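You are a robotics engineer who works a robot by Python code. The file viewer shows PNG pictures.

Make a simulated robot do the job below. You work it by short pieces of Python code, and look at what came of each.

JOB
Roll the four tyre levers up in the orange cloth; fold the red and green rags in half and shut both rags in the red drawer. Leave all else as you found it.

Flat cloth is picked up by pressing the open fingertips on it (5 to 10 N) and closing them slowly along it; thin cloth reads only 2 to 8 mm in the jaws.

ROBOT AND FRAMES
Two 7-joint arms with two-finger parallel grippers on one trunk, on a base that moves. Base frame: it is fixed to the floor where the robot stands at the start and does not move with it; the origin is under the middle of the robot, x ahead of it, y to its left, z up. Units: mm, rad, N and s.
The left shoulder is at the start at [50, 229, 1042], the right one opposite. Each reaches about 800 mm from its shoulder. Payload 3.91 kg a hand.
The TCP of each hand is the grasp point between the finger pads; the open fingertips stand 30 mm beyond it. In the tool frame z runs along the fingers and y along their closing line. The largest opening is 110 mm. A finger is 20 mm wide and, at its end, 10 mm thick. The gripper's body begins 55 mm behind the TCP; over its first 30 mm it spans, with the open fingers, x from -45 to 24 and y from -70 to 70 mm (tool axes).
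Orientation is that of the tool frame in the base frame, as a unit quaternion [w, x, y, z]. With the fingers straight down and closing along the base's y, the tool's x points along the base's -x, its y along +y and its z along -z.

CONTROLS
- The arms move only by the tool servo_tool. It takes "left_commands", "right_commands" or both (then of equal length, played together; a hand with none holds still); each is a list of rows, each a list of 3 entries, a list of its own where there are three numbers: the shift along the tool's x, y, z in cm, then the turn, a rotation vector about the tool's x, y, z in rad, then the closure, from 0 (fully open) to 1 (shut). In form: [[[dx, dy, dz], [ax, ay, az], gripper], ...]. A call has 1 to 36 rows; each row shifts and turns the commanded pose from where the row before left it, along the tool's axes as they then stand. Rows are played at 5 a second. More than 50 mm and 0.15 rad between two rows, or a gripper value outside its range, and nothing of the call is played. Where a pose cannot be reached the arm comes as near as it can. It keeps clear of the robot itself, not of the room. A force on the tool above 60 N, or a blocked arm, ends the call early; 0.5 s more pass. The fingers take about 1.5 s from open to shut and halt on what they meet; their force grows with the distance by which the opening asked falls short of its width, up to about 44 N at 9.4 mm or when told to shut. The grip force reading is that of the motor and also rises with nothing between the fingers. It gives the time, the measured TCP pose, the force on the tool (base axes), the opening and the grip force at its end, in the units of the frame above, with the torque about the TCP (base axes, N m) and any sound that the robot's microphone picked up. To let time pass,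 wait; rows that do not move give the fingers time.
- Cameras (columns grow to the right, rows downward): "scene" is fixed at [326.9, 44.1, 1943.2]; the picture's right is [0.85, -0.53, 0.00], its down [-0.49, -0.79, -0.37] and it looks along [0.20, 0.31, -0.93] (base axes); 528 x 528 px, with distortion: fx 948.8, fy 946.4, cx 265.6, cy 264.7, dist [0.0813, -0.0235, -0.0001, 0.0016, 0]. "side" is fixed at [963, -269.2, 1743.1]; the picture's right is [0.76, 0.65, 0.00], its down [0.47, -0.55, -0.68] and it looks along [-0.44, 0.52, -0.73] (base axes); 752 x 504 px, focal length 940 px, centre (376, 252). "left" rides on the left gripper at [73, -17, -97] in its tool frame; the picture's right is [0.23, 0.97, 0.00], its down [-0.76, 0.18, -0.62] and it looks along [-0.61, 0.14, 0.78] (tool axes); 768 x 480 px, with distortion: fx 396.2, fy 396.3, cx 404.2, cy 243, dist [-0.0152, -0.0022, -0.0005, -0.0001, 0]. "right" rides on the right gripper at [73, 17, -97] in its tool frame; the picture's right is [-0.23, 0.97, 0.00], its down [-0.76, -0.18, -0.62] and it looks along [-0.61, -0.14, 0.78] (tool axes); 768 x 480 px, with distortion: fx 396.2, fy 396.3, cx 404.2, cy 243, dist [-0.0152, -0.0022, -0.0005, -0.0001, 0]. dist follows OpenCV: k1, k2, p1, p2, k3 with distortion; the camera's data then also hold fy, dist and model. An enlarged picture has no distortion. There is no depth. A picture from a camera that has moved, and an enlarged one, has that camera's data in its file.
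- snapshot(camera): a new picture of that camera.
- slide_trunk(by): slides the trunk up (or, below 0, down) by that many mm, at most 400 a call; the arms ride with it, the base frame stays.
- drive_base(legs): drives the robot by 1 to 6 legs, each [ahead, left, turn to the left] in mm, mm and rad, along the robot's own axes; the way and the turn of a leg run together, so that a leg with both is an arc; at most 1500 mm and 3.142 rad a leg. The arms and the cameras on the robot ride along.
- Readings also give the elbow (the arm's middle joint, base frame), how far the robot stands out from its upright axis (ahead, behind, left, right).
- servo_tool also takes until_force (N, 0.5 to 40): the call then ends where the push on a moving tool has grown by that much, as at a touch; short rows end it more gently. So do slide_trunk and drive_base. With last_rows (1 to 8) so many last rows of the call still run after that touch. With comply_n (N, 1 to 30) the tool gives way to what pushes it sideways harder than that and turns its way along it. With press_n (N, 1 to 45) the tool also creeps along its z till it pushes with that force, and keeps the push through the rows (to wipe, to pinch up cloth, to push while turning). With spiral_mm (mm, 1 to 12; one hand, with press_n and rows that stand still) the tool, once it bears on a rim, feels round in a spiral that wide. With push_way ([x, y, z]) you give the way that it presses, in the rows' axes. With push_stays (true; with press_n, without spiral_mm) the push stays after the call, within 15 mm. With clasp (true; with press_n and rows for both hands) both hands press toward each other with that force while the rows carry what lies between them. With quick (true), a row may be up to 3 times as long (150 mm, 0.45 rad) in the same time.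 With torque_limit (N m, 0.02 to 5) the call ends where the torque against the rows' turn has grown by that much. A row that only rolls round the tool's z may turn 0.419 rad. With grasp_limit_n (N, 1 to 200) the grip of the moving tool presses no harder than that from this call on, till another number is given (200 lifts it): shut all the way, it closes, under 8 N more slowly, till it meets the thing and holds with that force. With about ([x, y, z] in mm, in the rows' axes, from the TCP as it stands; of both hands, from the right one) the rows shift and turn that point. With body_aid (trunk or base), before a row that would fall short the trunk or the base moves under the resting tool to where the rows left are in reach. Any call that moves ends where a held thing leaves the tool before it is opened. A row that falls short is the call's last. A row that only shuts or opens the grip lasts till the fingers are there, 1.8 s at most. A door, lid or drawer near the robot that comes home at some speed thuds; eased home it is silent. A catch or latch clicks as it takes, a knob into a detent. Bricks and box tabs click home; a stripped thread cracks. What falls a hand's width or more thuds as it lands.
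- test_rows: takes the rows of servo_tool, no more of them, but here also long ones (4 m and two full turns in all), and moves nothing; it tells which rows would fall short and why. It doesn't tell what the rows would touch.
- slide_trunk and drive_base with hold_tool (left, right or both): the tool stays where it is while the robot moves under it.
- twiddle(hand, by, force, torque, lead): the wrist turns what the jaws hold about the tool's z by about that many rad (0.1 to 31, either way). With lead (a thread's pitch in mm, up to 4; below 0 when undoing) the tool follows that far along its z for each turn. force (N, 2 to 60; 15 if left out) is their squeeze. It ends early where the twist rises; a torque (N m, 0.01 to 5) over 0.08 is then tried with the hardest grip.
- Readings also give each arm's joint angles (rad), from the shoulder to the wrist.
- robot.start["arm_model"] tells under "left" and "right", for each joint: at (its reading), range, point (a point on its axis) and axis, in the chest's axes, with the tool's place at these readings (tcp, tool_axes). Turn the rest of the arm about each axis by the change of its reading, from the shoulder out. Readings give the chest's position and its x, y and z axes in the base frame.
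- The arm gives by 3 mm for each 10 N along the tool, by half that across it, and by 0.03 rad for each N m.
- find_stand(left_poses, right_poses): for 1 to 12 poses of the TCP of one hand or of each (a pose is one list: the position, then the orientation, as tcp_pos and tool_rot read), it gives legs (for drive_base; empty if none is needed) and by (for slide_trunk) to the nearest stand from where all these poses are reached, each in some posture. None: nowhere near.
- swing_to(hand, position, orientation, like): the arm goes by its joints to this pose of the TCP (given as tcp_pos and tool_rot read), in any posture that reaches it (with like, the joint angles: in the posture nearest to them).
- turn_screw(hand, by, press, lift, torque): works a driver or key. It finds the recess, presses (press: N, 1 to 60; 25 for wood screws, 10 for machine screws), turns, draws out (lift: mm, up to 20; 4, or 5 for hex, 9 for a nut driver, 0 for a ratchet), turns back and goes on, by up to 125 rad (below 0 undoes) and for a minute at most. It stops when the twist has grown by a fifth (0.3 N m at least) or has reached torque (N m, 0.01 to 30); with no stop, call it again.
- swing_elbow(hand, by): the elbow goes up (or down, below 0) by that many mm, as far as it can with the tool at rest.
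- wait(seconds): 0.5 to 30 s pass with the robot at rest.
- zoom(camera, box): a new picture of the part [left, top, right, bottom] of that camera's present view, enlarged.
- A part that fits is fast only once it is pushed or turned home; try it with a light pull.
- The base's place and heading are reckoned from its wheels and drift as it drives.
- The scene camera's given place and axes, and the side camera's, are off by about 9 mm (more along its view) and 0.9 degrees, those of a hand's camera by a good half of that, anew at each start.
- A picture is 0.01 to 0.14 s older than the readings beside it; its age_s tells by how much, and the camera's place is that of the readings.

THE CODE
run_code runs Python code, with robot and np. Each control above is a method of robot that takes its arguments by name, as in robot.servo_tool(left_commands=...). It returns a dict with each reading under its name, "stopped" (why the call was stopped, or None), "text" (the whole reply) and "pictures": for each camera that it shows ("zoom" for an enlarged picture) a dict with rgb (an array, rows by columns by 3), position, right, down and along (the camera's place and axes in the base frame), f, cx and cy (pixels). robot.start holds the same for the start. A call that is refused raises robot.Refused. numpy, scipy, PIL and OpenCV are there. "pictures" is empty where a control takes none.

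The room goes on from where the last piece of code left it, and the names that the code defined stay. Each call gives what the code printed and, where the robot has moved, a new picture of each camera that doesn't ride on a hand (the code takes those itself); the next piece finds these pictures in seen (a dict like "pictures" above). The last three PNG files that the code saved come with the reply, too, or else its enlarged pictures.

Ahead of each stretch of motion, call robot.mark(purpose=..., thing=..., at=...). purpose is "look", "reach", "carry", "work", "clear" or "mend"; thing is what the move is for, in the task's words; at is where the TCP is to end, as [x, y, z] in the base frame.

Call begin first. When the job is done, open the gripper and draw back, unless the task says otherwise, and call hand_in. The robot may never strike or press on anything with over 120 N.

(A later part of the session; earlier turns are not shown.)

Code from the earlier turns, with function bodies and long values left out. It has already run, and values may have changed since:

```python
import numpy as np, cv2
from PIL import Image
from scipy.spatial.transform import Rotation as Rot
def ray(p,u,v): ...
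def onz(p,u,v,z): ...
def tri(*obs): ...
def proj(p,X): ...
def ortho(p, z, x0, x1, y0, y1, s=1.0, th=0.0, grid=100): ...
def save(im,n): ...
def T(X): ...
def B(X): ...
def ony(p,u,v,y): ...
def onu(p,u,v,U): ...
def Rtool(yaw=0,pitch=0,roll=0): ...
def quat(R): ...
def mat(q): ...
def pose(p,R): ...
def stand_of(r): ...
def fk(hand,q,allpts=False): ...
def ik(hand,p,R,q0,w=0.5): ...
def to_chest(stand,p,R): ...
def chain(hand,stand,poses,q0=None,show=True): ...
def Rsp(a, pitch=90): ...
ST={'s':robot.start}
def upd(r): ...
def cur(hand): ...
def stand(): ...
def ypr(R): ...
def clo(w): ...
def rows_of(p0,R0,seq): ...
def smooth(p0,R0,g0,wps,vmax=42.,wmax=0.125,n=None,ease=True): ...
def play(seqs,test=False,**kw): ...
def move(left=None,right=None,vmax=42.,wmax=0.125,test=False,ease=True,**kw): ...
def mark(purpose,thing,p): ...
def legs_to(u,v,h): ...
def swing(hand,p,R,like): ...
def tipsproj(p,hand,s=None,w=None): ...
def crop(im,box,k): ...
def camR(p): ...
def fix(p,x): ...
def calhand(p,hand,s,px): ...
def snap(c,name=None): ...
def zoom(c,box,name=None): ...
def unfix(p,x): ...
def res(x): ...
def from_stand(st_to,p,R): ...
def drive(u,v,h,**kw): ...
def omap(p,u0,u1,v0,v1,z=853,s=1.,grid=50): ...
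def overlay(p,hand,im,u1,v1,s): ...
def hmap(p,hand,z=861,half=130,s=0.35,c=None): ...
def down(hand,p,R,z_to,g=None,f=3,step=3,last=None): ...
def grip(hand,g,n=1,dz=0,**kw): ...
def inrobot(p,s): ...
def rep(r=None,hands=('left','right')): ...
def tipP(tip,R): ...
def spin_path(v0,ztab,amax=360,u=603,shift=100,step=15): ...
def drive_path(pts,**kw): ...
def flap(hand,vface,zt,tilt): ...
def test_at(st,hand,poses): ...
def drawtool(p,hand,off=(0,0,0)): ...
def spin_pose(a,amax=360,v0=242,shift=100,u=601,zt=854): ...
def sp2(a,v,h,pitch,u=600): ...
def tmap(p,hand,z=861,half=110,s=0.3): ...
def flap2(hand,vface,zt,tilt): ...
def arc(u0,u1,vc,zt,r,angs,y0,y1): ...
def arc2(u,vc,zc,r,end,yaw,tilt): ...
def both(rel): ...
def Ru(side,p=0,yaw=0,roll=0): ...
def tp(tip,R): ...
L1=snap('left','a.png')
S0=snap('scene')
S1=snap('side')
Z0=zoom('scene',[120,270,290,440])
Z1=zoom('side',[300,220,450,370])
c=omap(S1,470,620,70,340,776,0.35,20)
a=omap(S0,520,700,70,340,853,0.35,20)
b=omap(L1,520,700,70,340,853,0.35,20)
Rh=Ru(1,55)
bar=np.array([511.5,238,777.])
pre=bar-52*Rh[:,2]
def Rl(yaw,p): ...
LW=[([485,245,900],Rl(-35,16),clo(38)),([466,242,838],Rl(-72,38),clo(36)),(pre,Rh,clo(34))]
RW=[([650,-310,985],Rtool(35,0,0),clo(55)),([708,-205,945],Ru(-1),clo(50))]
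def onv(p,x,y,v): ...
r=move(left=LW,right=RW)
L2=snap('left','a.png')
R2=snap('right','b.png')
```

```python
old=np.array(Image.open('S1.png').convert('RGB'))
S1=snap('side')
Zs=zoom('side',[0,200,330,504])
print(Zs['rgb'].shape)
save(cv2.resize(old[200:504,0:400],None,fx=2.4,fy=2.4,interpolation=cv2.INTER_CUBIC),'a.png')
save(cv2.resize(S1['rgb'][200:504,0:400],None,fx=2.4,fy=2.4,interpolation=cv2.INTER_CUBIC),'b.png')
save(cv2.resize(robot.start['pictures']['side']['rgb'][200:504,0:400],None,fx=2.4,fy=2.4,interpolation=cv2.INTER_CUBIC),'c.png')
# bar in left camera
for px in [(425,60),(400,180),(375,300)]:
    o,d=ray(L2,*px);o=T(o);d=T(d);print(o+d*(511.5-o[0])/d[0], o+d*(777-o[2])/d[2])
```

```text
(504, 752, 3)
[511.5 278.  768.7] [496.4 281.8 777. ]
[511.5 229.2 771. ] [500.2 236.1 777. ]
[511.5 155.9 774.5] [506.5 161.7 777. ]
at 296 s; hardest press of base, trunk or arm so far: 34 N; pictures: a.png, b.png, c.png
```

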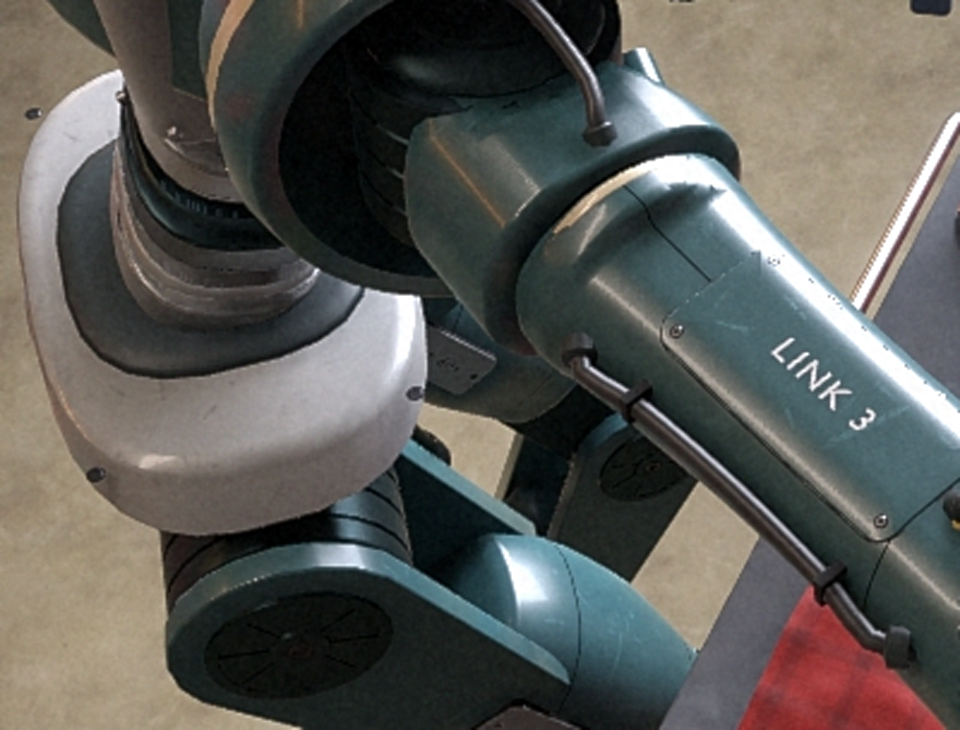

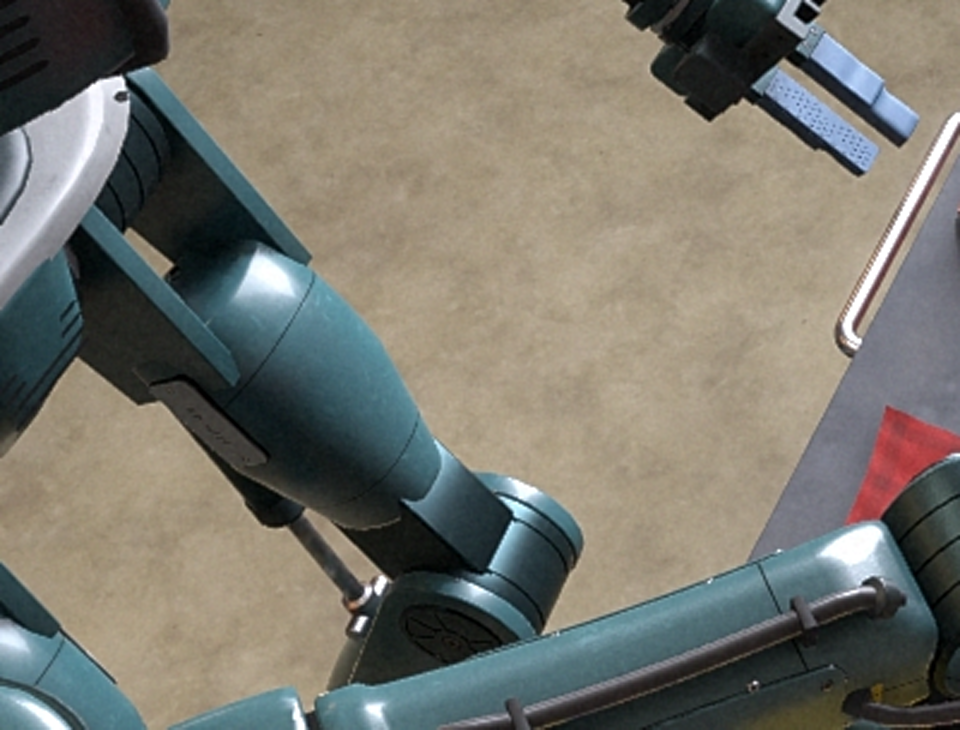

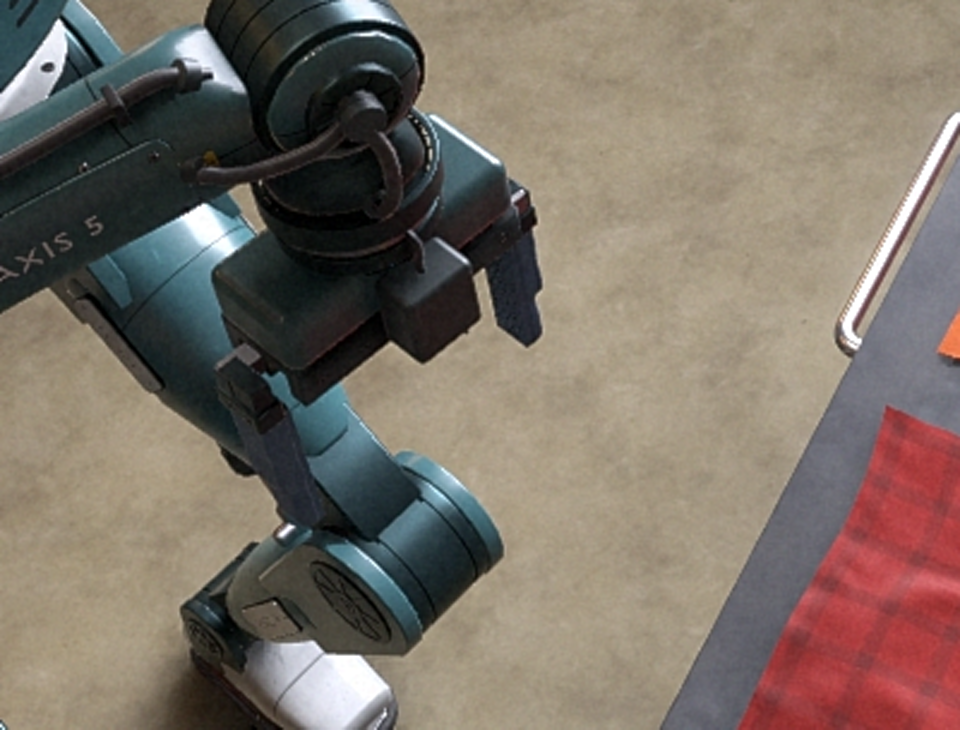

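```python
stA=(293.5,19.7,42.6,1168.6);stB=stand()
def rray(st,x,y):
    o,d=ray(S1,x/2.4,200+y/2.4);o=T(o);d=T(d);Rz=Rot.from_euler('z',-st[2],degrees=True).as_matrix()
    return Rz@(o-[st[0],st[1],0]),Rz@d
def tri2(a,b):
    A=np.zeros((3,3));bb=np.zeros(3);RR=[]
    for o,d in (a,b):
        d=d/np.linalg.norm(d);M=np.eye(3)-np.outer(d,d);A+=M;bb+=M@o;RR.append((o,M))
    X=np.linalg.solve(A,bb);return X.round(),[round(np.linalg.norm(M@(X-o)),1) for o,M in RR]
print('hub',tri2(rray(stA,652,467),rray(stB,450,643)))
print('plate',tri2(rray(stA,475,375),rray(stB,245,455)))
print('bolt',tri2(rray(stA,414,394),rray(stB,122,94)))
for y in (90,110,130,150):
    out=[]
    for px in [(255,290),(285,340),(385,465),(455,490),(310,262),(235,380)]:
        o,d=rray(stB,*px);out.append((o+d*(y-o[1])/d[1]).round()[[0,2]])
    print(y,out)
```

```text
hub (array([148.,  87., 457.]), [np.float64(0.7), np.float64(0.7)])
plate (array([ 46.,  73., 627.]), [np.float64(0.6), np.float64(0.6)])
bolt (array([  2.,  50., 809.]), [np.float64(95.0), np.float64(95.0)])
90 [array([ 80., 780.]), array([ 89., 740.]), array([134., 643.]), array([180., 643.]), array([124., 824.]), array([ 41., 679.])]
110 [array([ 59., 747.]), array([ 69., 706.]), array([115., 606.]), array([163., 605.]), array([104., 792.]), array([ 19., 643.])]
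130 [array([ 38., 714.]), array([ 48., 672.]), array([ 96., 568.]), array([145., 568.]), array([ 85., 761.]), array([ -3., 607.])]
150 [array([ 17., 682.]), array([ 27., 638.]), array([ 77., 531.]), array([128., 530.]), array([ 66., 730.]), array([-25., 571.])]
at 296 s; hardest press of base, trunk or arm so far: 34 N; pictures: none, as the robot has not moved
```

```python
bar=np.array([512.5,238,771.5]);gp=bar-11*Rh[:,2]
mark('reach','red drawer handle',gp)
p0,_=cur('left')
seq=[(p0+(gp-p0)*a+np.array([0,0,-3.])*np.sin(np.pi*a),Rh,g) for a,g in [(.25,clo(34)),(.6,clo(34)),(.88,clo(32)),(1,clo(26))]]+[(gp,Rh,1)]
r=play({'left':seq});rep(r,['left'])
L3=snap('left','a.png')
```

```text
t 298.0 stopped None stand [ 137.3  -73.2    0.7 1163.3]
  left [504.6 238.4 777.5] ypr [-89.9   0.2  55.2] F [0.8 0.6 0.9] w 11.8 g 44.9 q [  52.   72. -114.  122.  -32.  -56.   27.] el [ 265.  446. 1086.]
at 298 s; hardest press of base, trunk or arm so far: 34 N; pictures: scene, side, a.png
```

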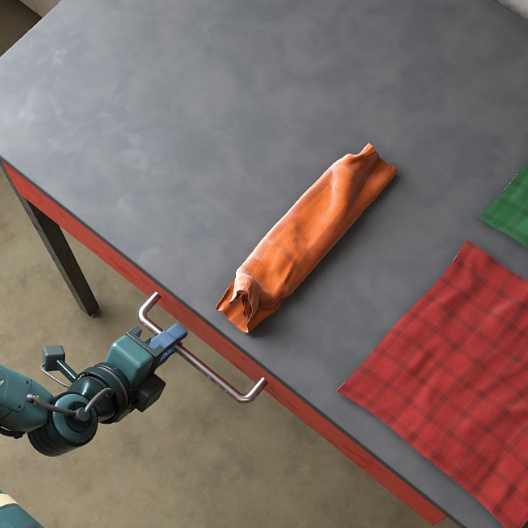

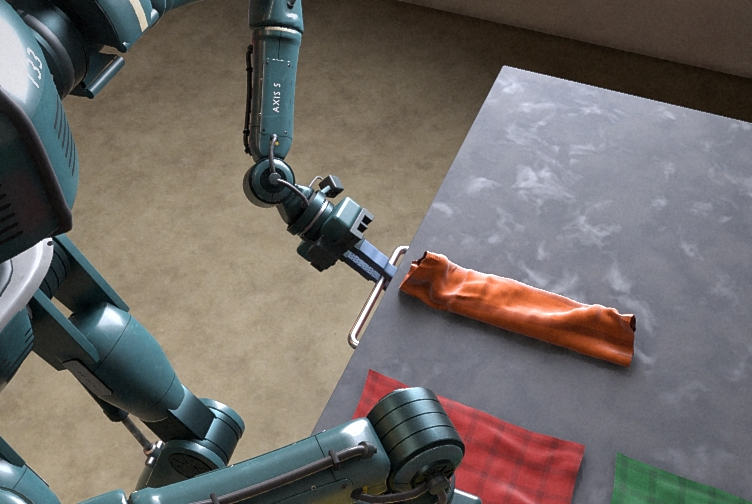

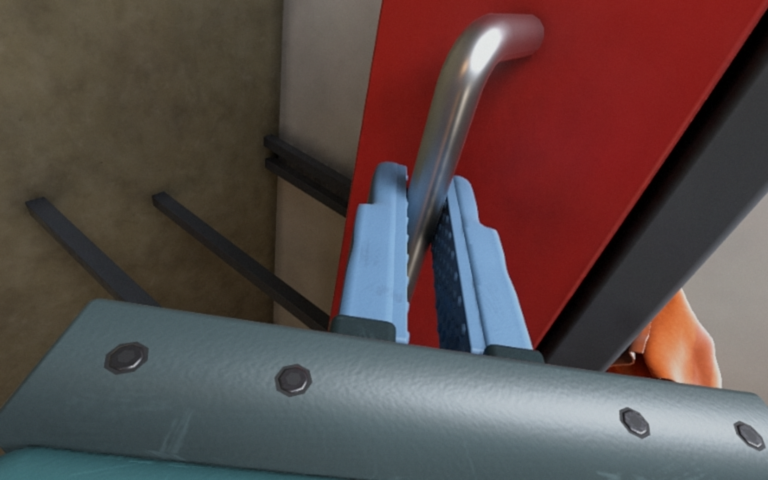

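```python
p0,R0=cur('left')
steps=[4,9,16,22,26,26,26,26,26,22,18,14,10,8,7,5];print(sum(steps))
seq=[(p0-[d,0,0],R0,1) for d in np.cumsum(steps)]
t=play({'left':seq},test=True)
if 'every row' in t['text']:
    mark('work','red drawer',seq[-1][0])
    r=play({'left':seq},comply_n=8);rep(r,['left'])
    L4=snap('left','a.png')
```

```text
265
every row is in reach
t 301.6 stopped None stand [ 138.   -72.9    0.7 1163.4]
  left [251.7 240.3 777.6] ypr [-89.6  -0.   56.2] F [25.6  8.7 -0.2] w 11.6 g 44.2 q [  17.   75. -128.  127.  -74.  -88.   41.] el [ 194.  453. 1069.]
  > the trunk leant on something, up to 14 N
at 302 s; hardest press of base, trunk or arm so far: 34 N; pictures: scene, side, a.png
```

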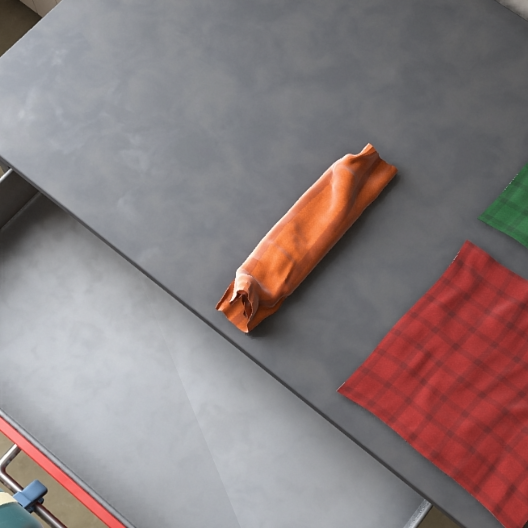

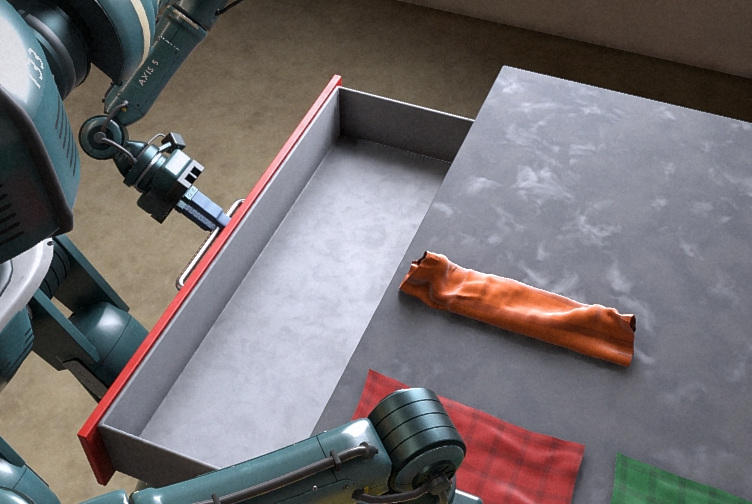

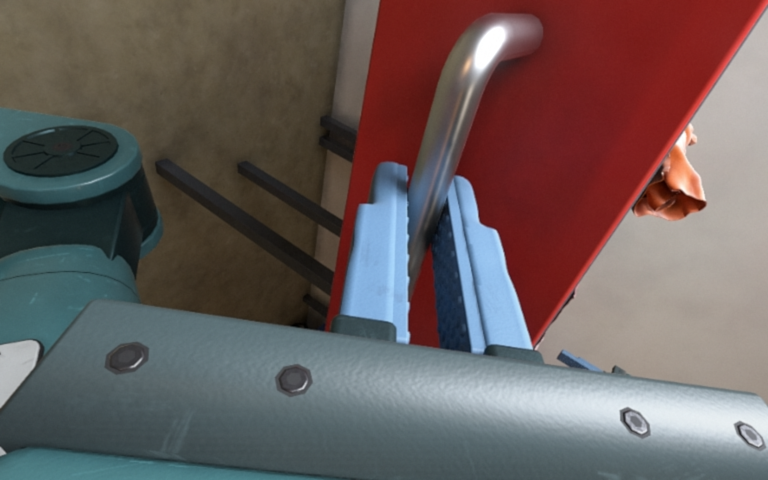

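```python
Zc=zoom('side',[0,200,300,420]);save(Zc['rgb'],'a.png')
p0,R0=cur('left')
mark('mend','red drawer',p0+[20,0,0])
seq=[(p0+[d,0,0],R0,1) for d in (10,20,28,32)]
r=play({'left':seq});rep(r,['left'])
```

```text
t 302.7 stopped None stand [ 136.   -73.1    0.8 1163.1]
  left [262.9 240.3 778. ] ypr [-89.7  -0.   54.6] F [-13.8   6.8   5.9] w 11.6 g 44.0 q [  16.   77. -124.  129.  -72.  -83.   40.] el [ 191.  456. 1080.]
  > the trunk leant on something, up to 14 N
at 303 s; hardest press of base, trunk or arm so far: 34 N; pictures: scene, side, a.png
```

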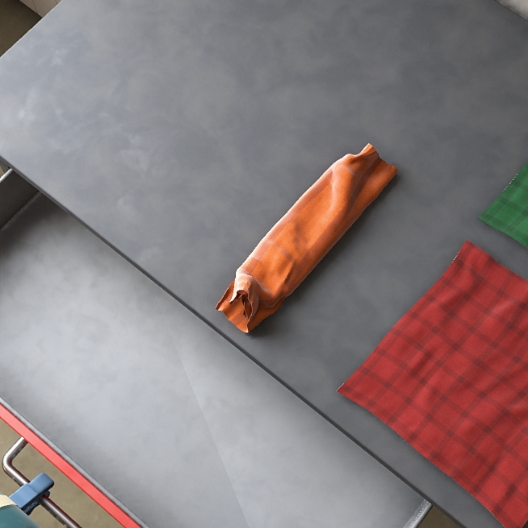

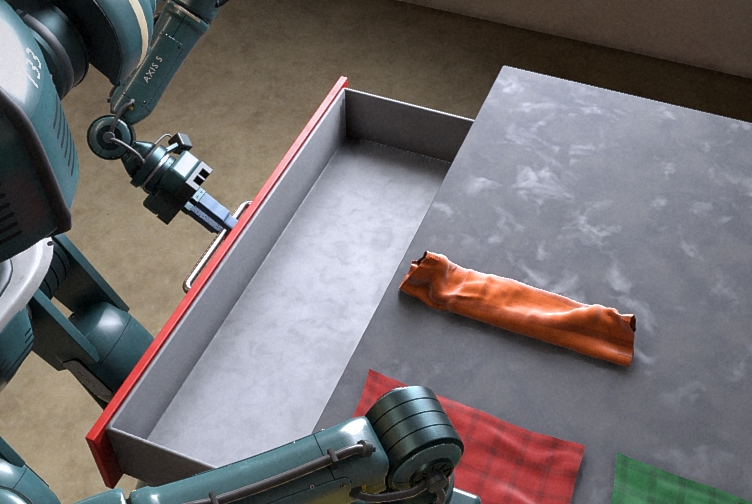

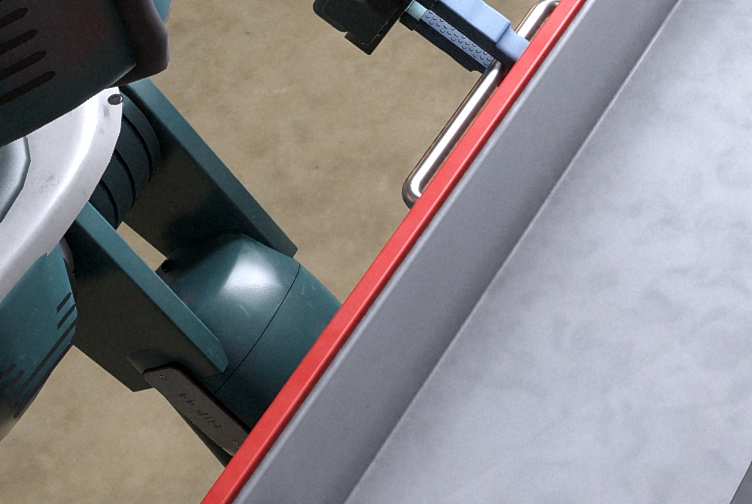

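```python
S0=snap('scene');S1=snap('side');L5=snap('left')
Za=zoom('side',[300,55,500,189]);Zb=zoom('side',[60,370,260,504]);Zd=zoom('scene',[0,368,160,528]);Ze=zoom('scene',[340,400,468,528])
save(Za['rgb'],'a.png');save(Zb['rgb'],'b.png');save(np.hstack([Zd['rgb'],Ze['rgb']]),'c.png')
```

```text
at 303 s; hardest press of base, trunk or arm so far: 34 N; pictures: a.png, b.png, c.png
```

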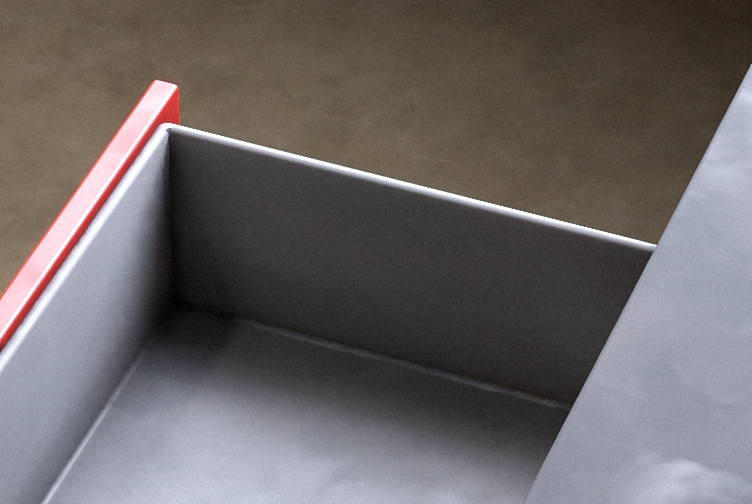

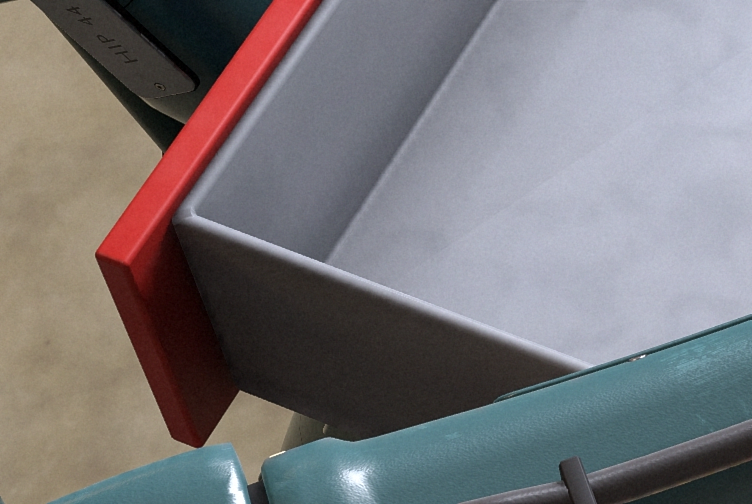

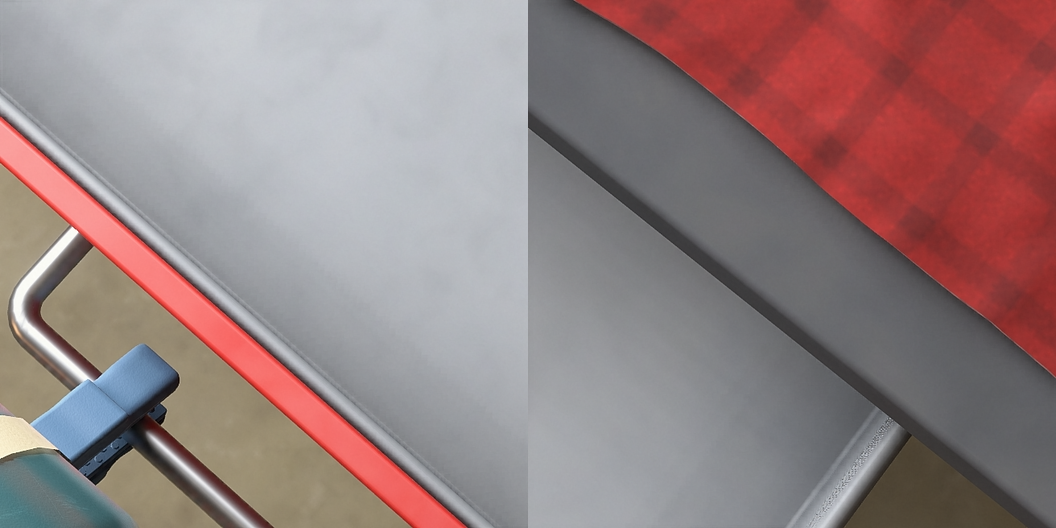

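```python
def onu(p,x,y,u):
    o,d=ray(p,x,y);o=T(o);d=T(d);return o+d*(u-o[0])/d[0]
for z in (820,826,832): print('front top outer edge z',z,T(onz(Zd,170,312,z)).round(1),T(onz(Zd,200,295,z)).round(1),'side',T(onz(Zb,97,255,z)).round(1),T(onz(Zb,129,266,z)).round(1),T(onz(Za,157,81,z)).round(1))
for z in (800,808,816): print('inner wall top z',z,T(onz(Zd,240,310,z)).round(1),'side',T(onz(Zb,194,215,z)).round(1),T(onz(Za,170,127,z)).round(1),'right wall scene',T(onz(Ze,840-528,490,z)).round(1))
for u in (334,338,342): print('floor line u',u,onu(Zb,330,258,u).round(1),onu(Za,176,303,u).round(1),onu(Za,100,410,u).round(1),'top',onu(Zb,194,215,u).round(1))
print('front bottom',onu(Zb,172,438,314).round(1))
for z in (715,725,735): print('right floor line',T(onz(Ze,815-528,485,z)).round(1))
```

```text
front top outer edge z 820 [313.6 232.5 820. ] [324.6 228.5 820. ] side [ 314.4 -158.2  820. ] [ 325.4 -157.8  820. ] [310.3 565.5 820. ]
front top outer edge z 826 [313.7 230.9 826. ] [324.6 226.9 826. ] side [ 317.8 -160.8  826. ] [ 328.7 -160.4  826. ] [313.7 558.1 826. ]
front top outer edge z 832 [313.7 229.3 832. ] [324.6 225.3 832. ] side [ 321.2 -163.5  832. ] [ 332.1 -163.1  832. ] [317.1 550.8 832. ]
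inner wall top z 800 [330.  219.1 800. ] side [ 322.6 -126.1  800. ] [317.3 562.1 800. ] right wall scene [ 536.2 -131.7  800. ]
inner wall top z 808 [329.9 217.1 808. ] side [ 327.  -129.8  808. ] [321.7 552.6 808. ] right wall scene [ 534.7 -131.2  808. ]
inner wall top z 816 [329.9 215.1 816. ] side [ 331.3 -133.5  816. ] [326.1 543.  816. ] right wall scene [ 533.1 -130.8  816. ]
floor line u 334 [334.  -89.9 728.1] [334.  526.4 734.7] [334.  446.3 738.4] top [ 334.  -135.8  820.9]
floor line u 338 [338.  -93.7 736.2] [338.  517.7 742.7] [338.  438.3 746.4] top [ 338.  -139.2  828.3]
floor line u 342 [342.  -97.5 744.3] [342.  509.  750.8] [342.  430.2 754.4] top [ 342.  -142.6  835.6]
front bottom [ 314.  -158.7  710.8]
right floor line [ 548.5 -129.8  715. ]
right floor line [ 546.7 -129.3  725. ]
right floor line [ 544.8 -128.8  735. ]
at 303 s; hardest press of base, trunk or arm so far: 34 N; pictures: none, as the robot has not moved
```

```python
save(omap(R2,540,900,-290,60,856,0.5,20),'a.png')
p0,R0=cur('left')
def Rd(p,yaw=0,roll=0): return Ru(1,p,yaw,roll)
LW=[(p0+[-8,0,0],R0,clo(20)),(p0+[-10,0,1],R0,clo(36)),([218,246,806],Rd(55),clo(40)),([238,285,882],Rd(58,-8),clo(44)),([385,280,905],Rd(52,-22),clo(48)),([550,170,950],Rd(25,-12),clo(48)),([703,-14,945],Rd(0),clo(48))]
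qL=np.array(ST['s']['left_joint angles'])
chain('left',stand(),[(str(i),w[0],w[1]) for i,w in enumerate(LW)],qL)
t=move(left=LW,test=True)
```

```text
0        err   0.0 [  15.   77. -125.  129.  -73.  -84.   40.] elbow [ 190.  455. 1077.]
1        err   0.0 [  15.   77. -125.  129.  -73.  -85.   40.] elbow [ 190.  455. 1077.]
2        err   0.0 [  10.   80. -129.  131.  -81.  -89.   41.] elbow [ 179.  459. 1092.]
3        err   0.0 [   6.  106. -121.  138.  -98.  -74.   52.] elbow [ 162.  460. 1228.]
4        err   0.0 [ 13. 118. -82. 142. -79. -30.  58.] elbow [ 153.  439. 1289.]
5        err   0.0 [ -38.  143.   15.  130. -114.   28.  169.] elbow [ 349.  343. 1348.]
6        err 117.8 [-65. 146.  55.  99. -73.  48. 145.] elbow [ 426.  320. 1266.]
every row is in reach
at 303 s; hardest press of base, trunk or arm so far: 34 N; pictures: scene, side, a.png
```

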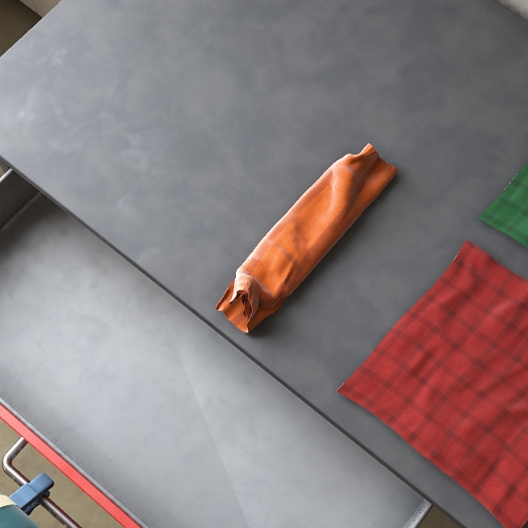

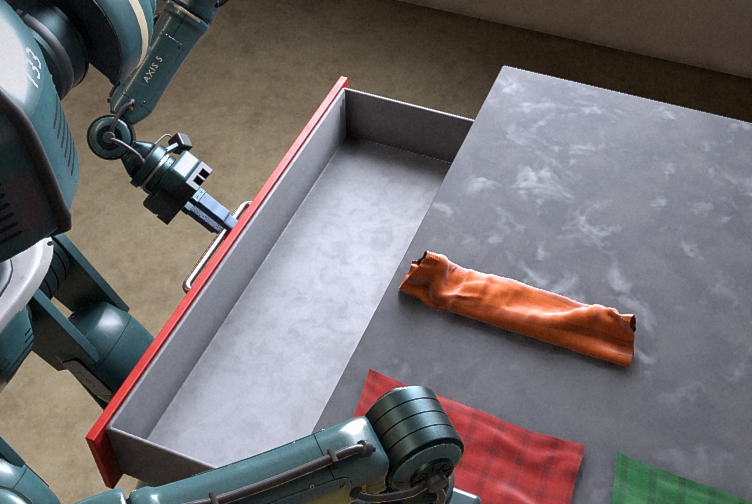

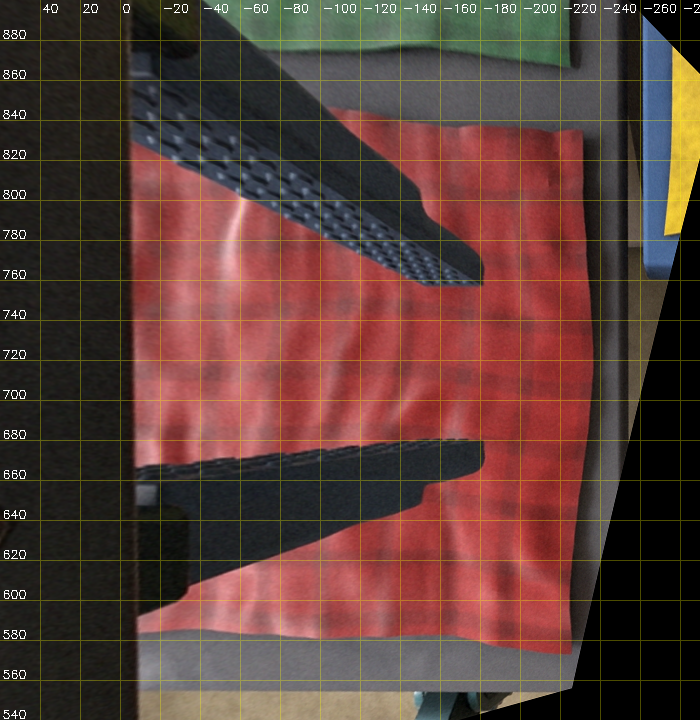

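```python
mark('clear','red drawer handle',LW[2][0])
seq=[(p0+[-7,0,0],R0,clo(36))]
r=play({'left':seq})
LW2=[([218,246,806],Rd(55),clo(38)),([238,285,882],Rd(58,-8),clo(42)),([385,280,905],Rd(52,-22),clo(44)),([550,170,960],Rd(25,-12),clo(44)),([703,-14,945],Rd(0),clo(44))]
print(ST['s']['left_width'],T(ST['s']['left_contact_force']))
t=move(left=LW2,test=True)
if 'every row' in t['text'] and ST['s']['left_width']>24:
    mark('reach','red rag',LW2[-1][0])
    r=move(left=LW2);rep(r)
    L6=snap('left','a.png');R6=snap('right')
    save(omap(L6,540,900,-200,110,853,0.5,20),'b.png')
```

```text
35.6 [ 0.7  0.2 -0.3]
left hand would fall short: row 10, 11, 12 (row 10: joint 4 at its end (1 is at the shoulder); short by 31.0 mm and 0.07 rad; another posture of the arm reaches the last pose; with body_aid the robot looks for a place from which the rows are in reach)
at 303 s; hardest press of base, trunk or arm so far: 34 N; pictures: scene, side
```

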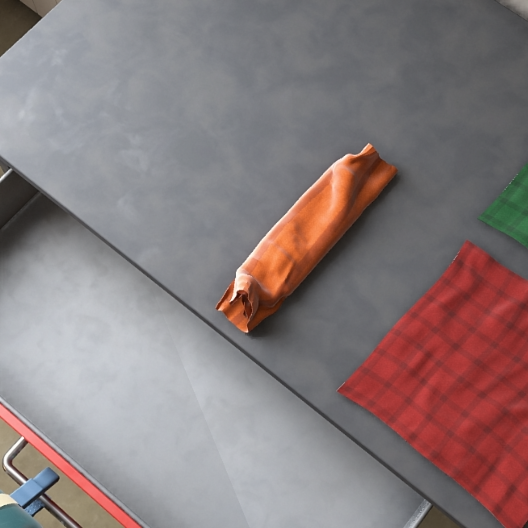

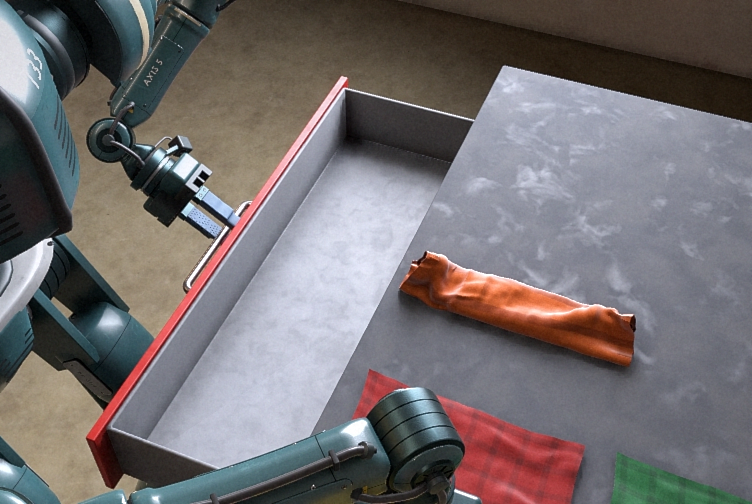

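```python
LW2=[([218,248,806],Rd(55),clo(38)),([240,292,880],Rd(58,-10),clo(42)),([390,295,895],Rd(52,-28),clo(44)),([555,190,955],Rd(22,-20),clo(44)),([703,-14,945],Rd(0),clo(44))]
t=move(left=LW2,test=True)
if 'every row' in t['text']:
    mark('reach','red rag',LW2[-1][0])
    r=move(left=LW2);rep(r)
    L6=snap('left','a.png');R6=snap('right')
    save(omap(L6,540,900,-200,110,853,0.5,20),'b.png')
```

```text
every row is in reach
t 309.2 stopped None stand [ 137.1  -73.2    0.7 1162. ]
  left [701.9 -15.1 945.1] ypr [-90.2  -0.2   0. ] F [ 0.6  0.6 -0.2] w 44.7 g 0.1 q [ 85.  10. -86.  60. -96.  91. 139.] el [ 490.  198. 1135.]
  right [ 707.7 -205.3  945.1] ypr [90.1  0.1 -0.2] F [0.3 0.1 0.3] w 49.1 g 0.0 q [ 86.  24. -89.  69.  87. -88. -45.] el [ 483. -406. 1143.]
at 309 s; hardest press of base, trunk or arm so far: 34 N; pictures: scene, side, a.png, b.png
```

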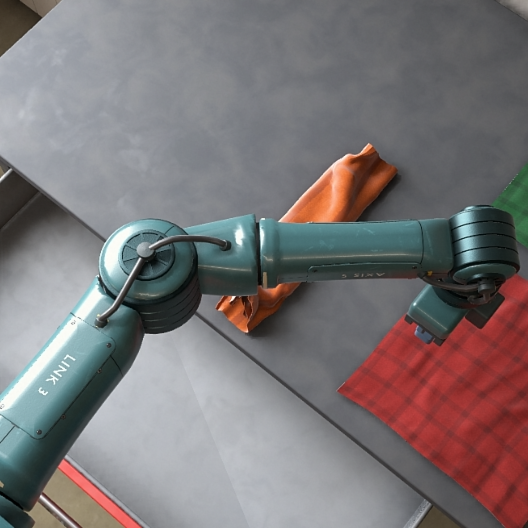

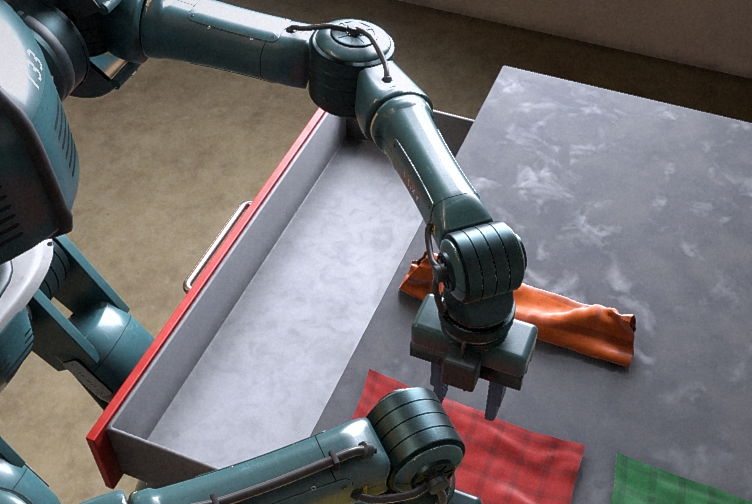

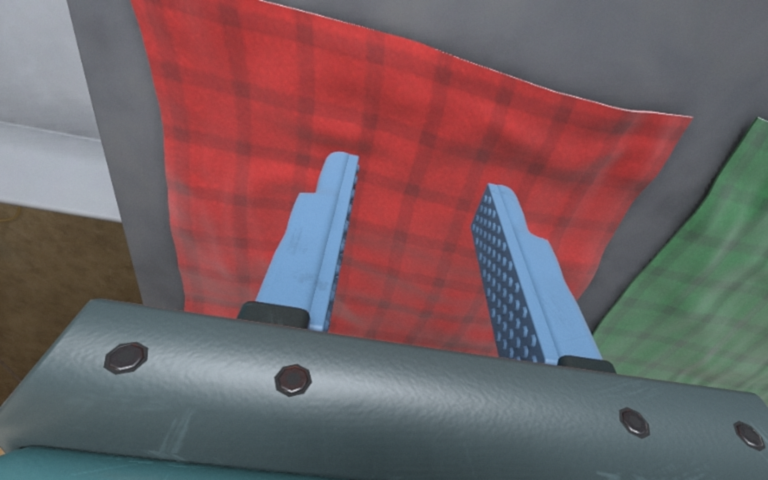

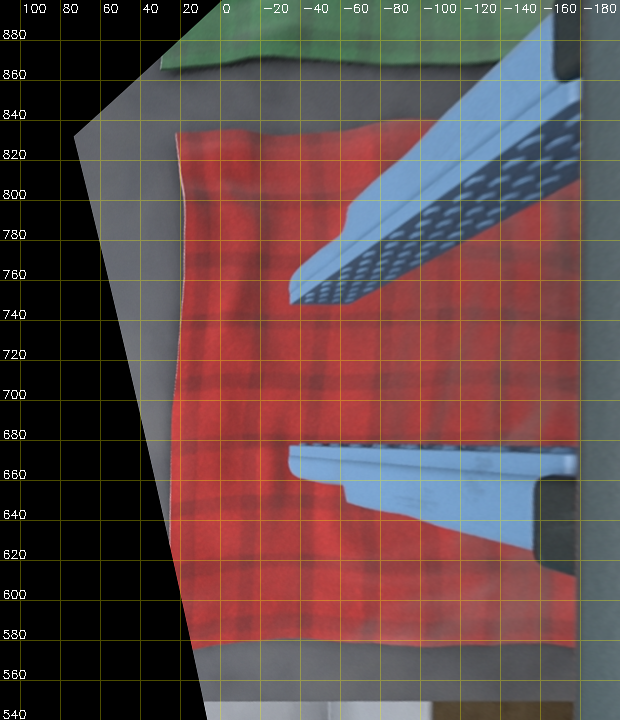

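```python
RL,RR=Ru(1),Ru(-1)
def both(path,half=91,dz=(0,4),g=1):
    L=[([u,v+half,z+30+dz[0]],Ru(1,p),g) for u,v,z,p in path];R=[([u,v-half,z+30+dz[1]],Ru(-1,p),g) for u,v,z,p in path]
    L=[(np.array(a)+[0,0,-30]-30*b[:,2],b,c) for a,b,c in L];R=[(np.array(a)+[0,0,-30]-30*b[:,2],b,c) for a,b,c in R]
    return L,R
path=[(707,-107,852,0),(695,-100,965,0),(560,10,965,5),(525,15,900,10),(525,15,825,10),(480,15,805,5),(410,15,735,0),(410,15,880,0)]
L,R=both(path)
print(play({'left':L,'right':R},test=True)['text'][:0])
qL=np.array(ST['s']['left_joint angles']);qR=np.array(ST['s']['right_joint angles'])
chain('left',stand(),[(str(i),w[0],w[1]) for i,w in enumerate(L)],qL);
print([l for l in ST['s']['text'].split('\n') if 'allow' in l])
```

```text
every row is in reach

0        err   0.0 [ 79.   9. -88.  56. -99.  84. 137.] elbow [ 488.  188. 1105.]
1        err   0.0 [ 89.  13. -83.  65. -94.  95. 141.] elbow [ 490.  210. 1159.]
2        err   0.0 [ 87.  46. -82. 115. -94.  94. 157.] elbow [ 410.  370. 1151.]
3        err   0.0 [  79.   52.  -87.  127. -109.   87.  165.] elbow [ 386.  389. 1122.]
4        err   0.0 [  71.   50.  -93.  122. -120.   79.  165.] elbow [ 383.  384. 1090.]
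5        err   0.0 [  68.   51.  -95.  126. -120.   80.  167.] elbow [ 374.  388. 1081.]
6        err   0.0 [  54.   52.  -97.  127. -130.   77.  171.] elbow [ 349.  389. 1037.]
7        err   0.0 [  51.   53.  -65.  141. -110.  103.  171.] elbow [ 345.  393. 1041.]
["left joints allow a turn about the tool's z of: [5.411, -0.524]"]
at 309 s; hardest press of base, trunk or arm so far: 34 N; pictures: scene, side
```

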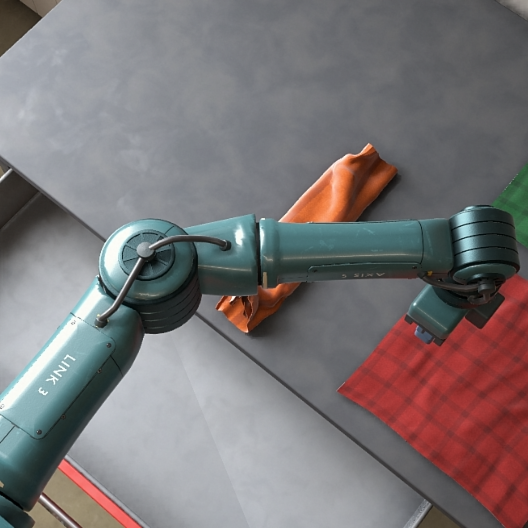

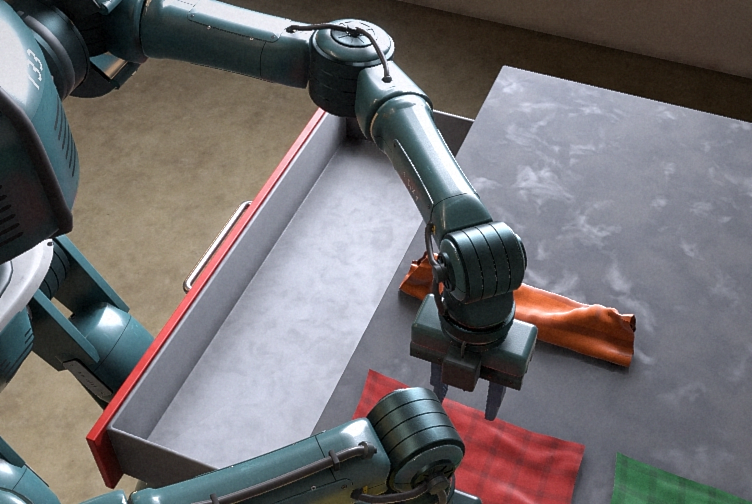

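```python
pL=np.array([707,-15,887.]);pR=np.array([706.5,-199,891.])
path=[(707,-107,852,0),(700,-103,930,0),(660,-70,965,0),(560,0,965,5),(528,12,900,10),(527,12,828,10),(485,12,808,6),(440,12,775,2),(410,12,735,0)]
L,R=both(path,92)
t=move(left=L,right=R,test=True,vmax=30)
if 'every row' in t['text']:
    mark('reach','red rag',pL)
    r=move(left=[(pL,RL,clo(45))],right=[(pR,RR,clo(45))],vmax=22);rep(r)
    L7=snap('left');R7=snap('right')
    save(np.hstack([tmap(L7,'left',853,150,0.45),tmap(R7,'right',856,150,0.45)]),'a.png')
```

```text
every row is in reach
t 310.5 stopped None stand [ 137.3  -73.2    0.7 1162. ]
  left [707.8 -15.  886.8] ypr [-89.7   0.3  -0.4] F [ 0.8  0.6 -0.1] w 44.7 g 0.0 q [ 80.   8. -88.  55. -98.  85. 136.] el [ 487.  187. 1107.]
  right [ 706.3 -199.   890.7] ypr [90.1 -0.2  0.3] F [-0.1  0.   0.5] w 46.1 g 0.1 q [ 81.  22. -90.  66.  84. -84. -45.] el [ 483. -396. 1116.]
at 311 s; hardest press of base, trunk or arm so far: 34 N; pictures: scene, side, a.png
```

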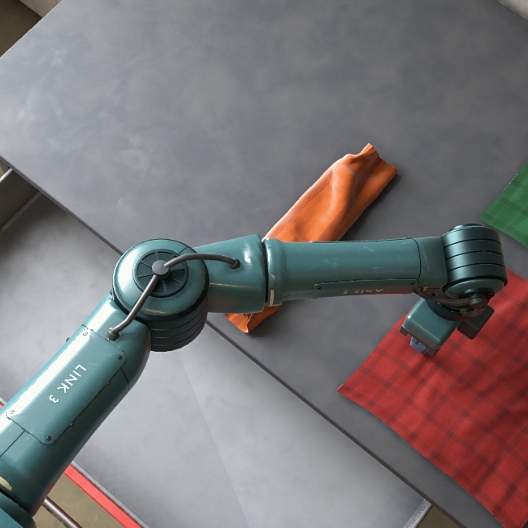

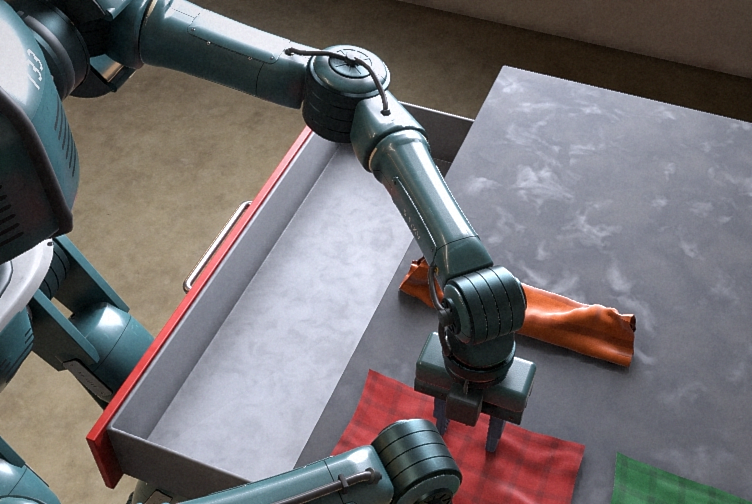

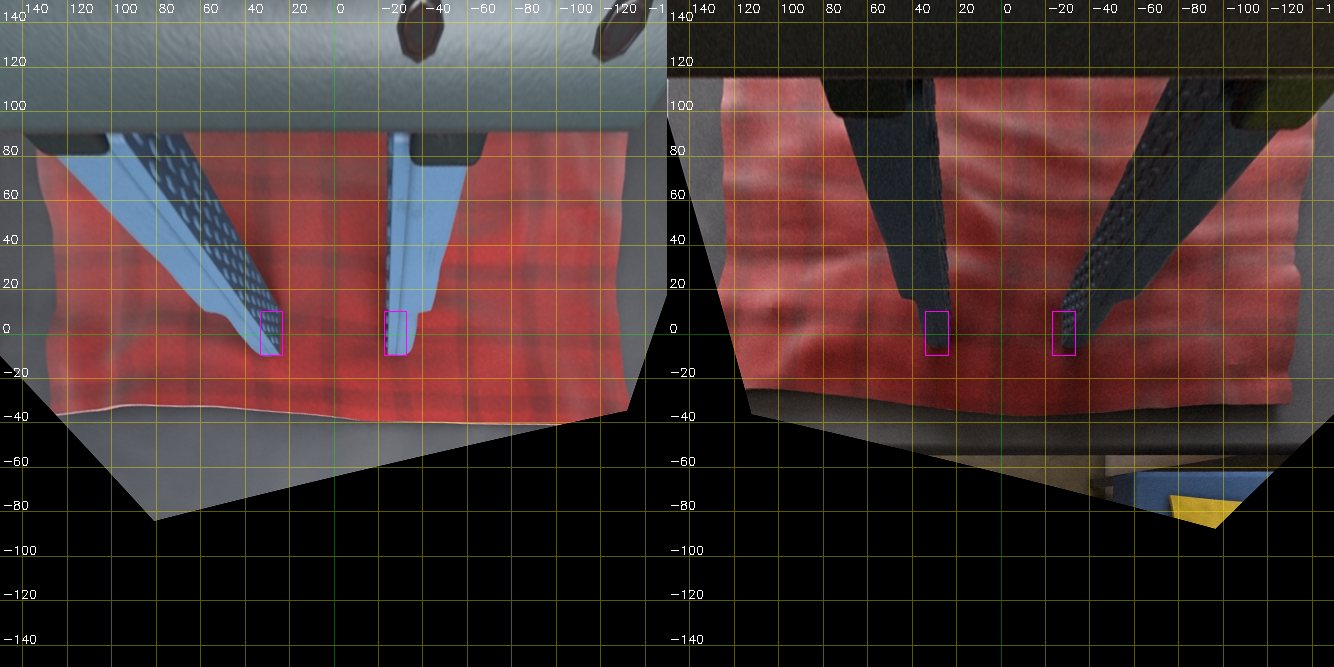

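```python
def pinch(w0,nst=5,ws=(38,30,22,14,6,0),press=7):
    sq={}
    for h in ('left','right'):
        p,R=cur(h);s=[(p,R,clo(w0))]*nst
        for i,w in enumerate(ws): s.append((p+[0,0.06*(1 if i%2==0 else 0),0],R,clo(w)))
        s.append((p+[0,0.0,0],R,1));sq[h]=s
    return play(sq,press_n=press)
mark('work','red rag',cur('left')[0]-[0,0,5])
r=pinch(45);rep(r)
L8=snap('left');R8=snap('right');save(np.vstack([L8['rgb'],R8['rgb']]),'a.png')
```

```text
t 323.7 stopped None stand [ 135.9  -73.1    0.7 1162.2]
  left [706.6 -15.6 882.1] ypr [-89.9   0.1  -0.2] F [-0.4  0.4  6.8] w 2.1 g 43.5 q [ 79.   8. -88.  55. -99.  84. 136.] el [ 487.  185. 1104.]
  right [ 705.9 -198.4  886.6] ypr [90.1 -0.2 -0.3] F [-0.9  0.6  6.7] w 2.2 g 43.5 q [ 80.  22. -90.  66.  83. -83. -45.] el [ 482. -396. 1113.]
at 324 s; hardest press of base, trunk or arm so far: 34 N; pictures: scene, side, a.png
```

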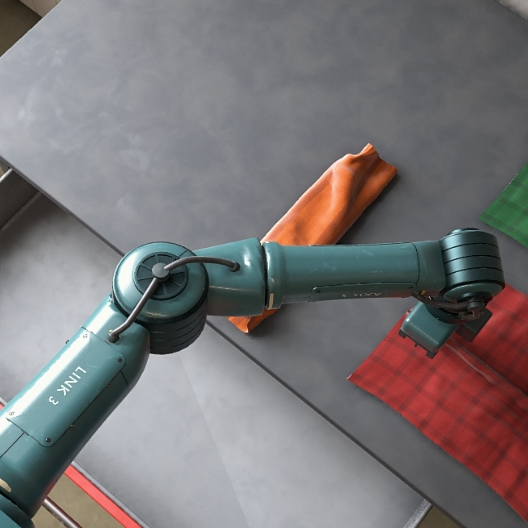

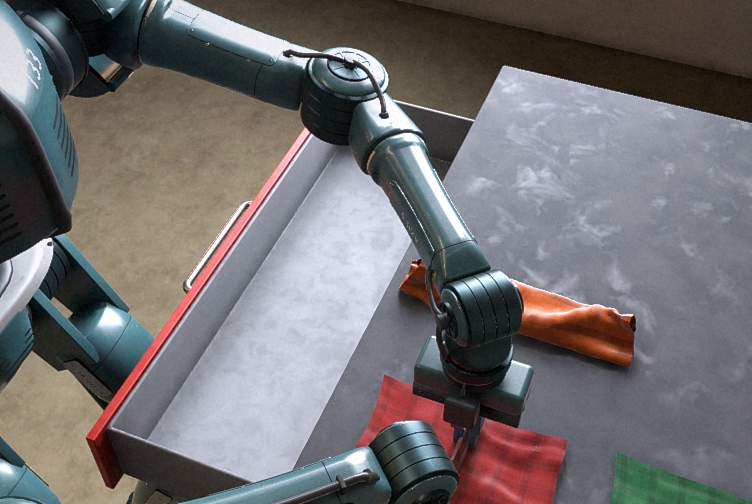

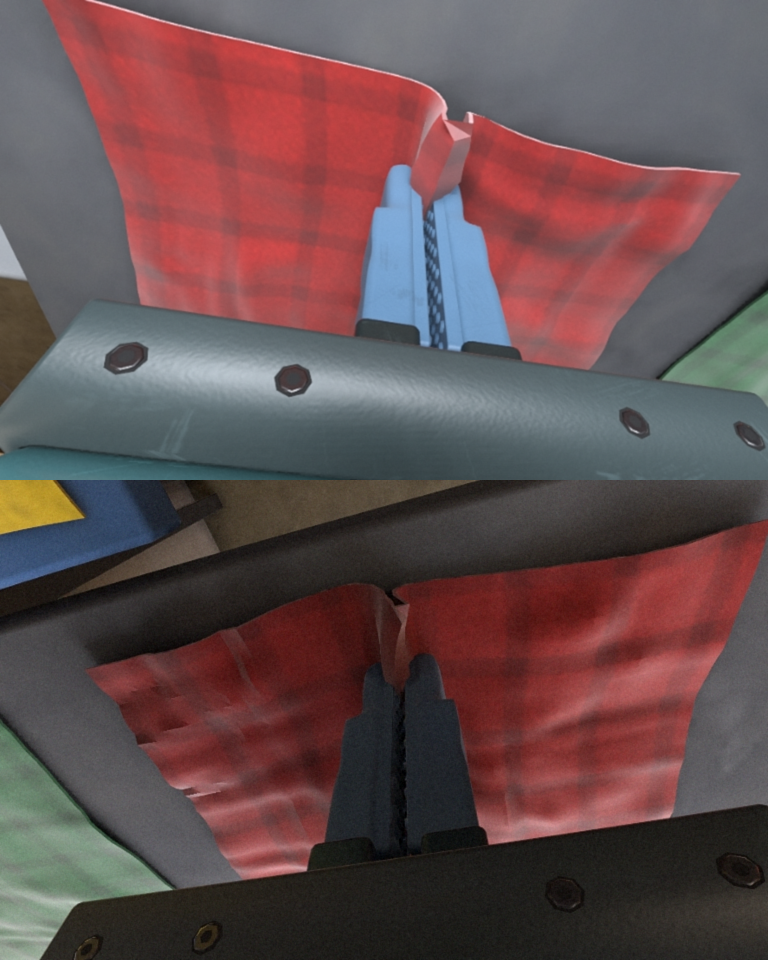

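```python
def two(path,half=91,g=1,dL=(0,0,0),dR=(-0.5,0,4.5)):
    L=[];R=[]
    for w in path:
        u,v,z,p=w[:4];gg=w[4] if len(w)>4 else g
        a,b=Ru(1,p),Ru(-1,p)
        L.append((np.array([u,v+half,z])+dL-30*a[:,2],a,gg));R.append((np.array([u,v-half,z])+dR-30*b[:,2],b,gg))
    return L,R
L,R=two([(703,-105,925,0),(678,-92,968,2),(595,-42,972,5),(528,10,950,8)],91.2)
t=move(left=L,right=R,test=True,vmax=24)
if 'every row' in t['text']:
    mark('carry','red rag',L[-1][0])
    r=move(left=L,right=R,vmax=24);rep(r)
    L9=snap('left');R9=snap('right');save(np.vstack([L9['rgb'],R9['rgb']]),'a.png')
```

```text
every row is in reach
t 327.4 stopped None stand [ 137.2  -73.2    0.7 1163.9]
  left [524.  101.4 975.1] ypr [-90.1  -0.2   7.9] F [ 0.4  0.6 -0.1] w 2.1 g 44.2 q [  83.   49.  -83.  125. -100.   92.  163.] el [ 395.  382. 1142.]
  right [525.5 -81.1 981.1] ypr [89.7 -0.1 -7.5] F [-0.3  0.5  0.4] w 2.2 g 44.1 q [ 88.  19. -87. 111.  82. -93.   2.] el [ 492. -380. 1155.]
at 328 s; hardest press of base, trunk or arm so far: 34 N; pictures: scene, side, a.png
```

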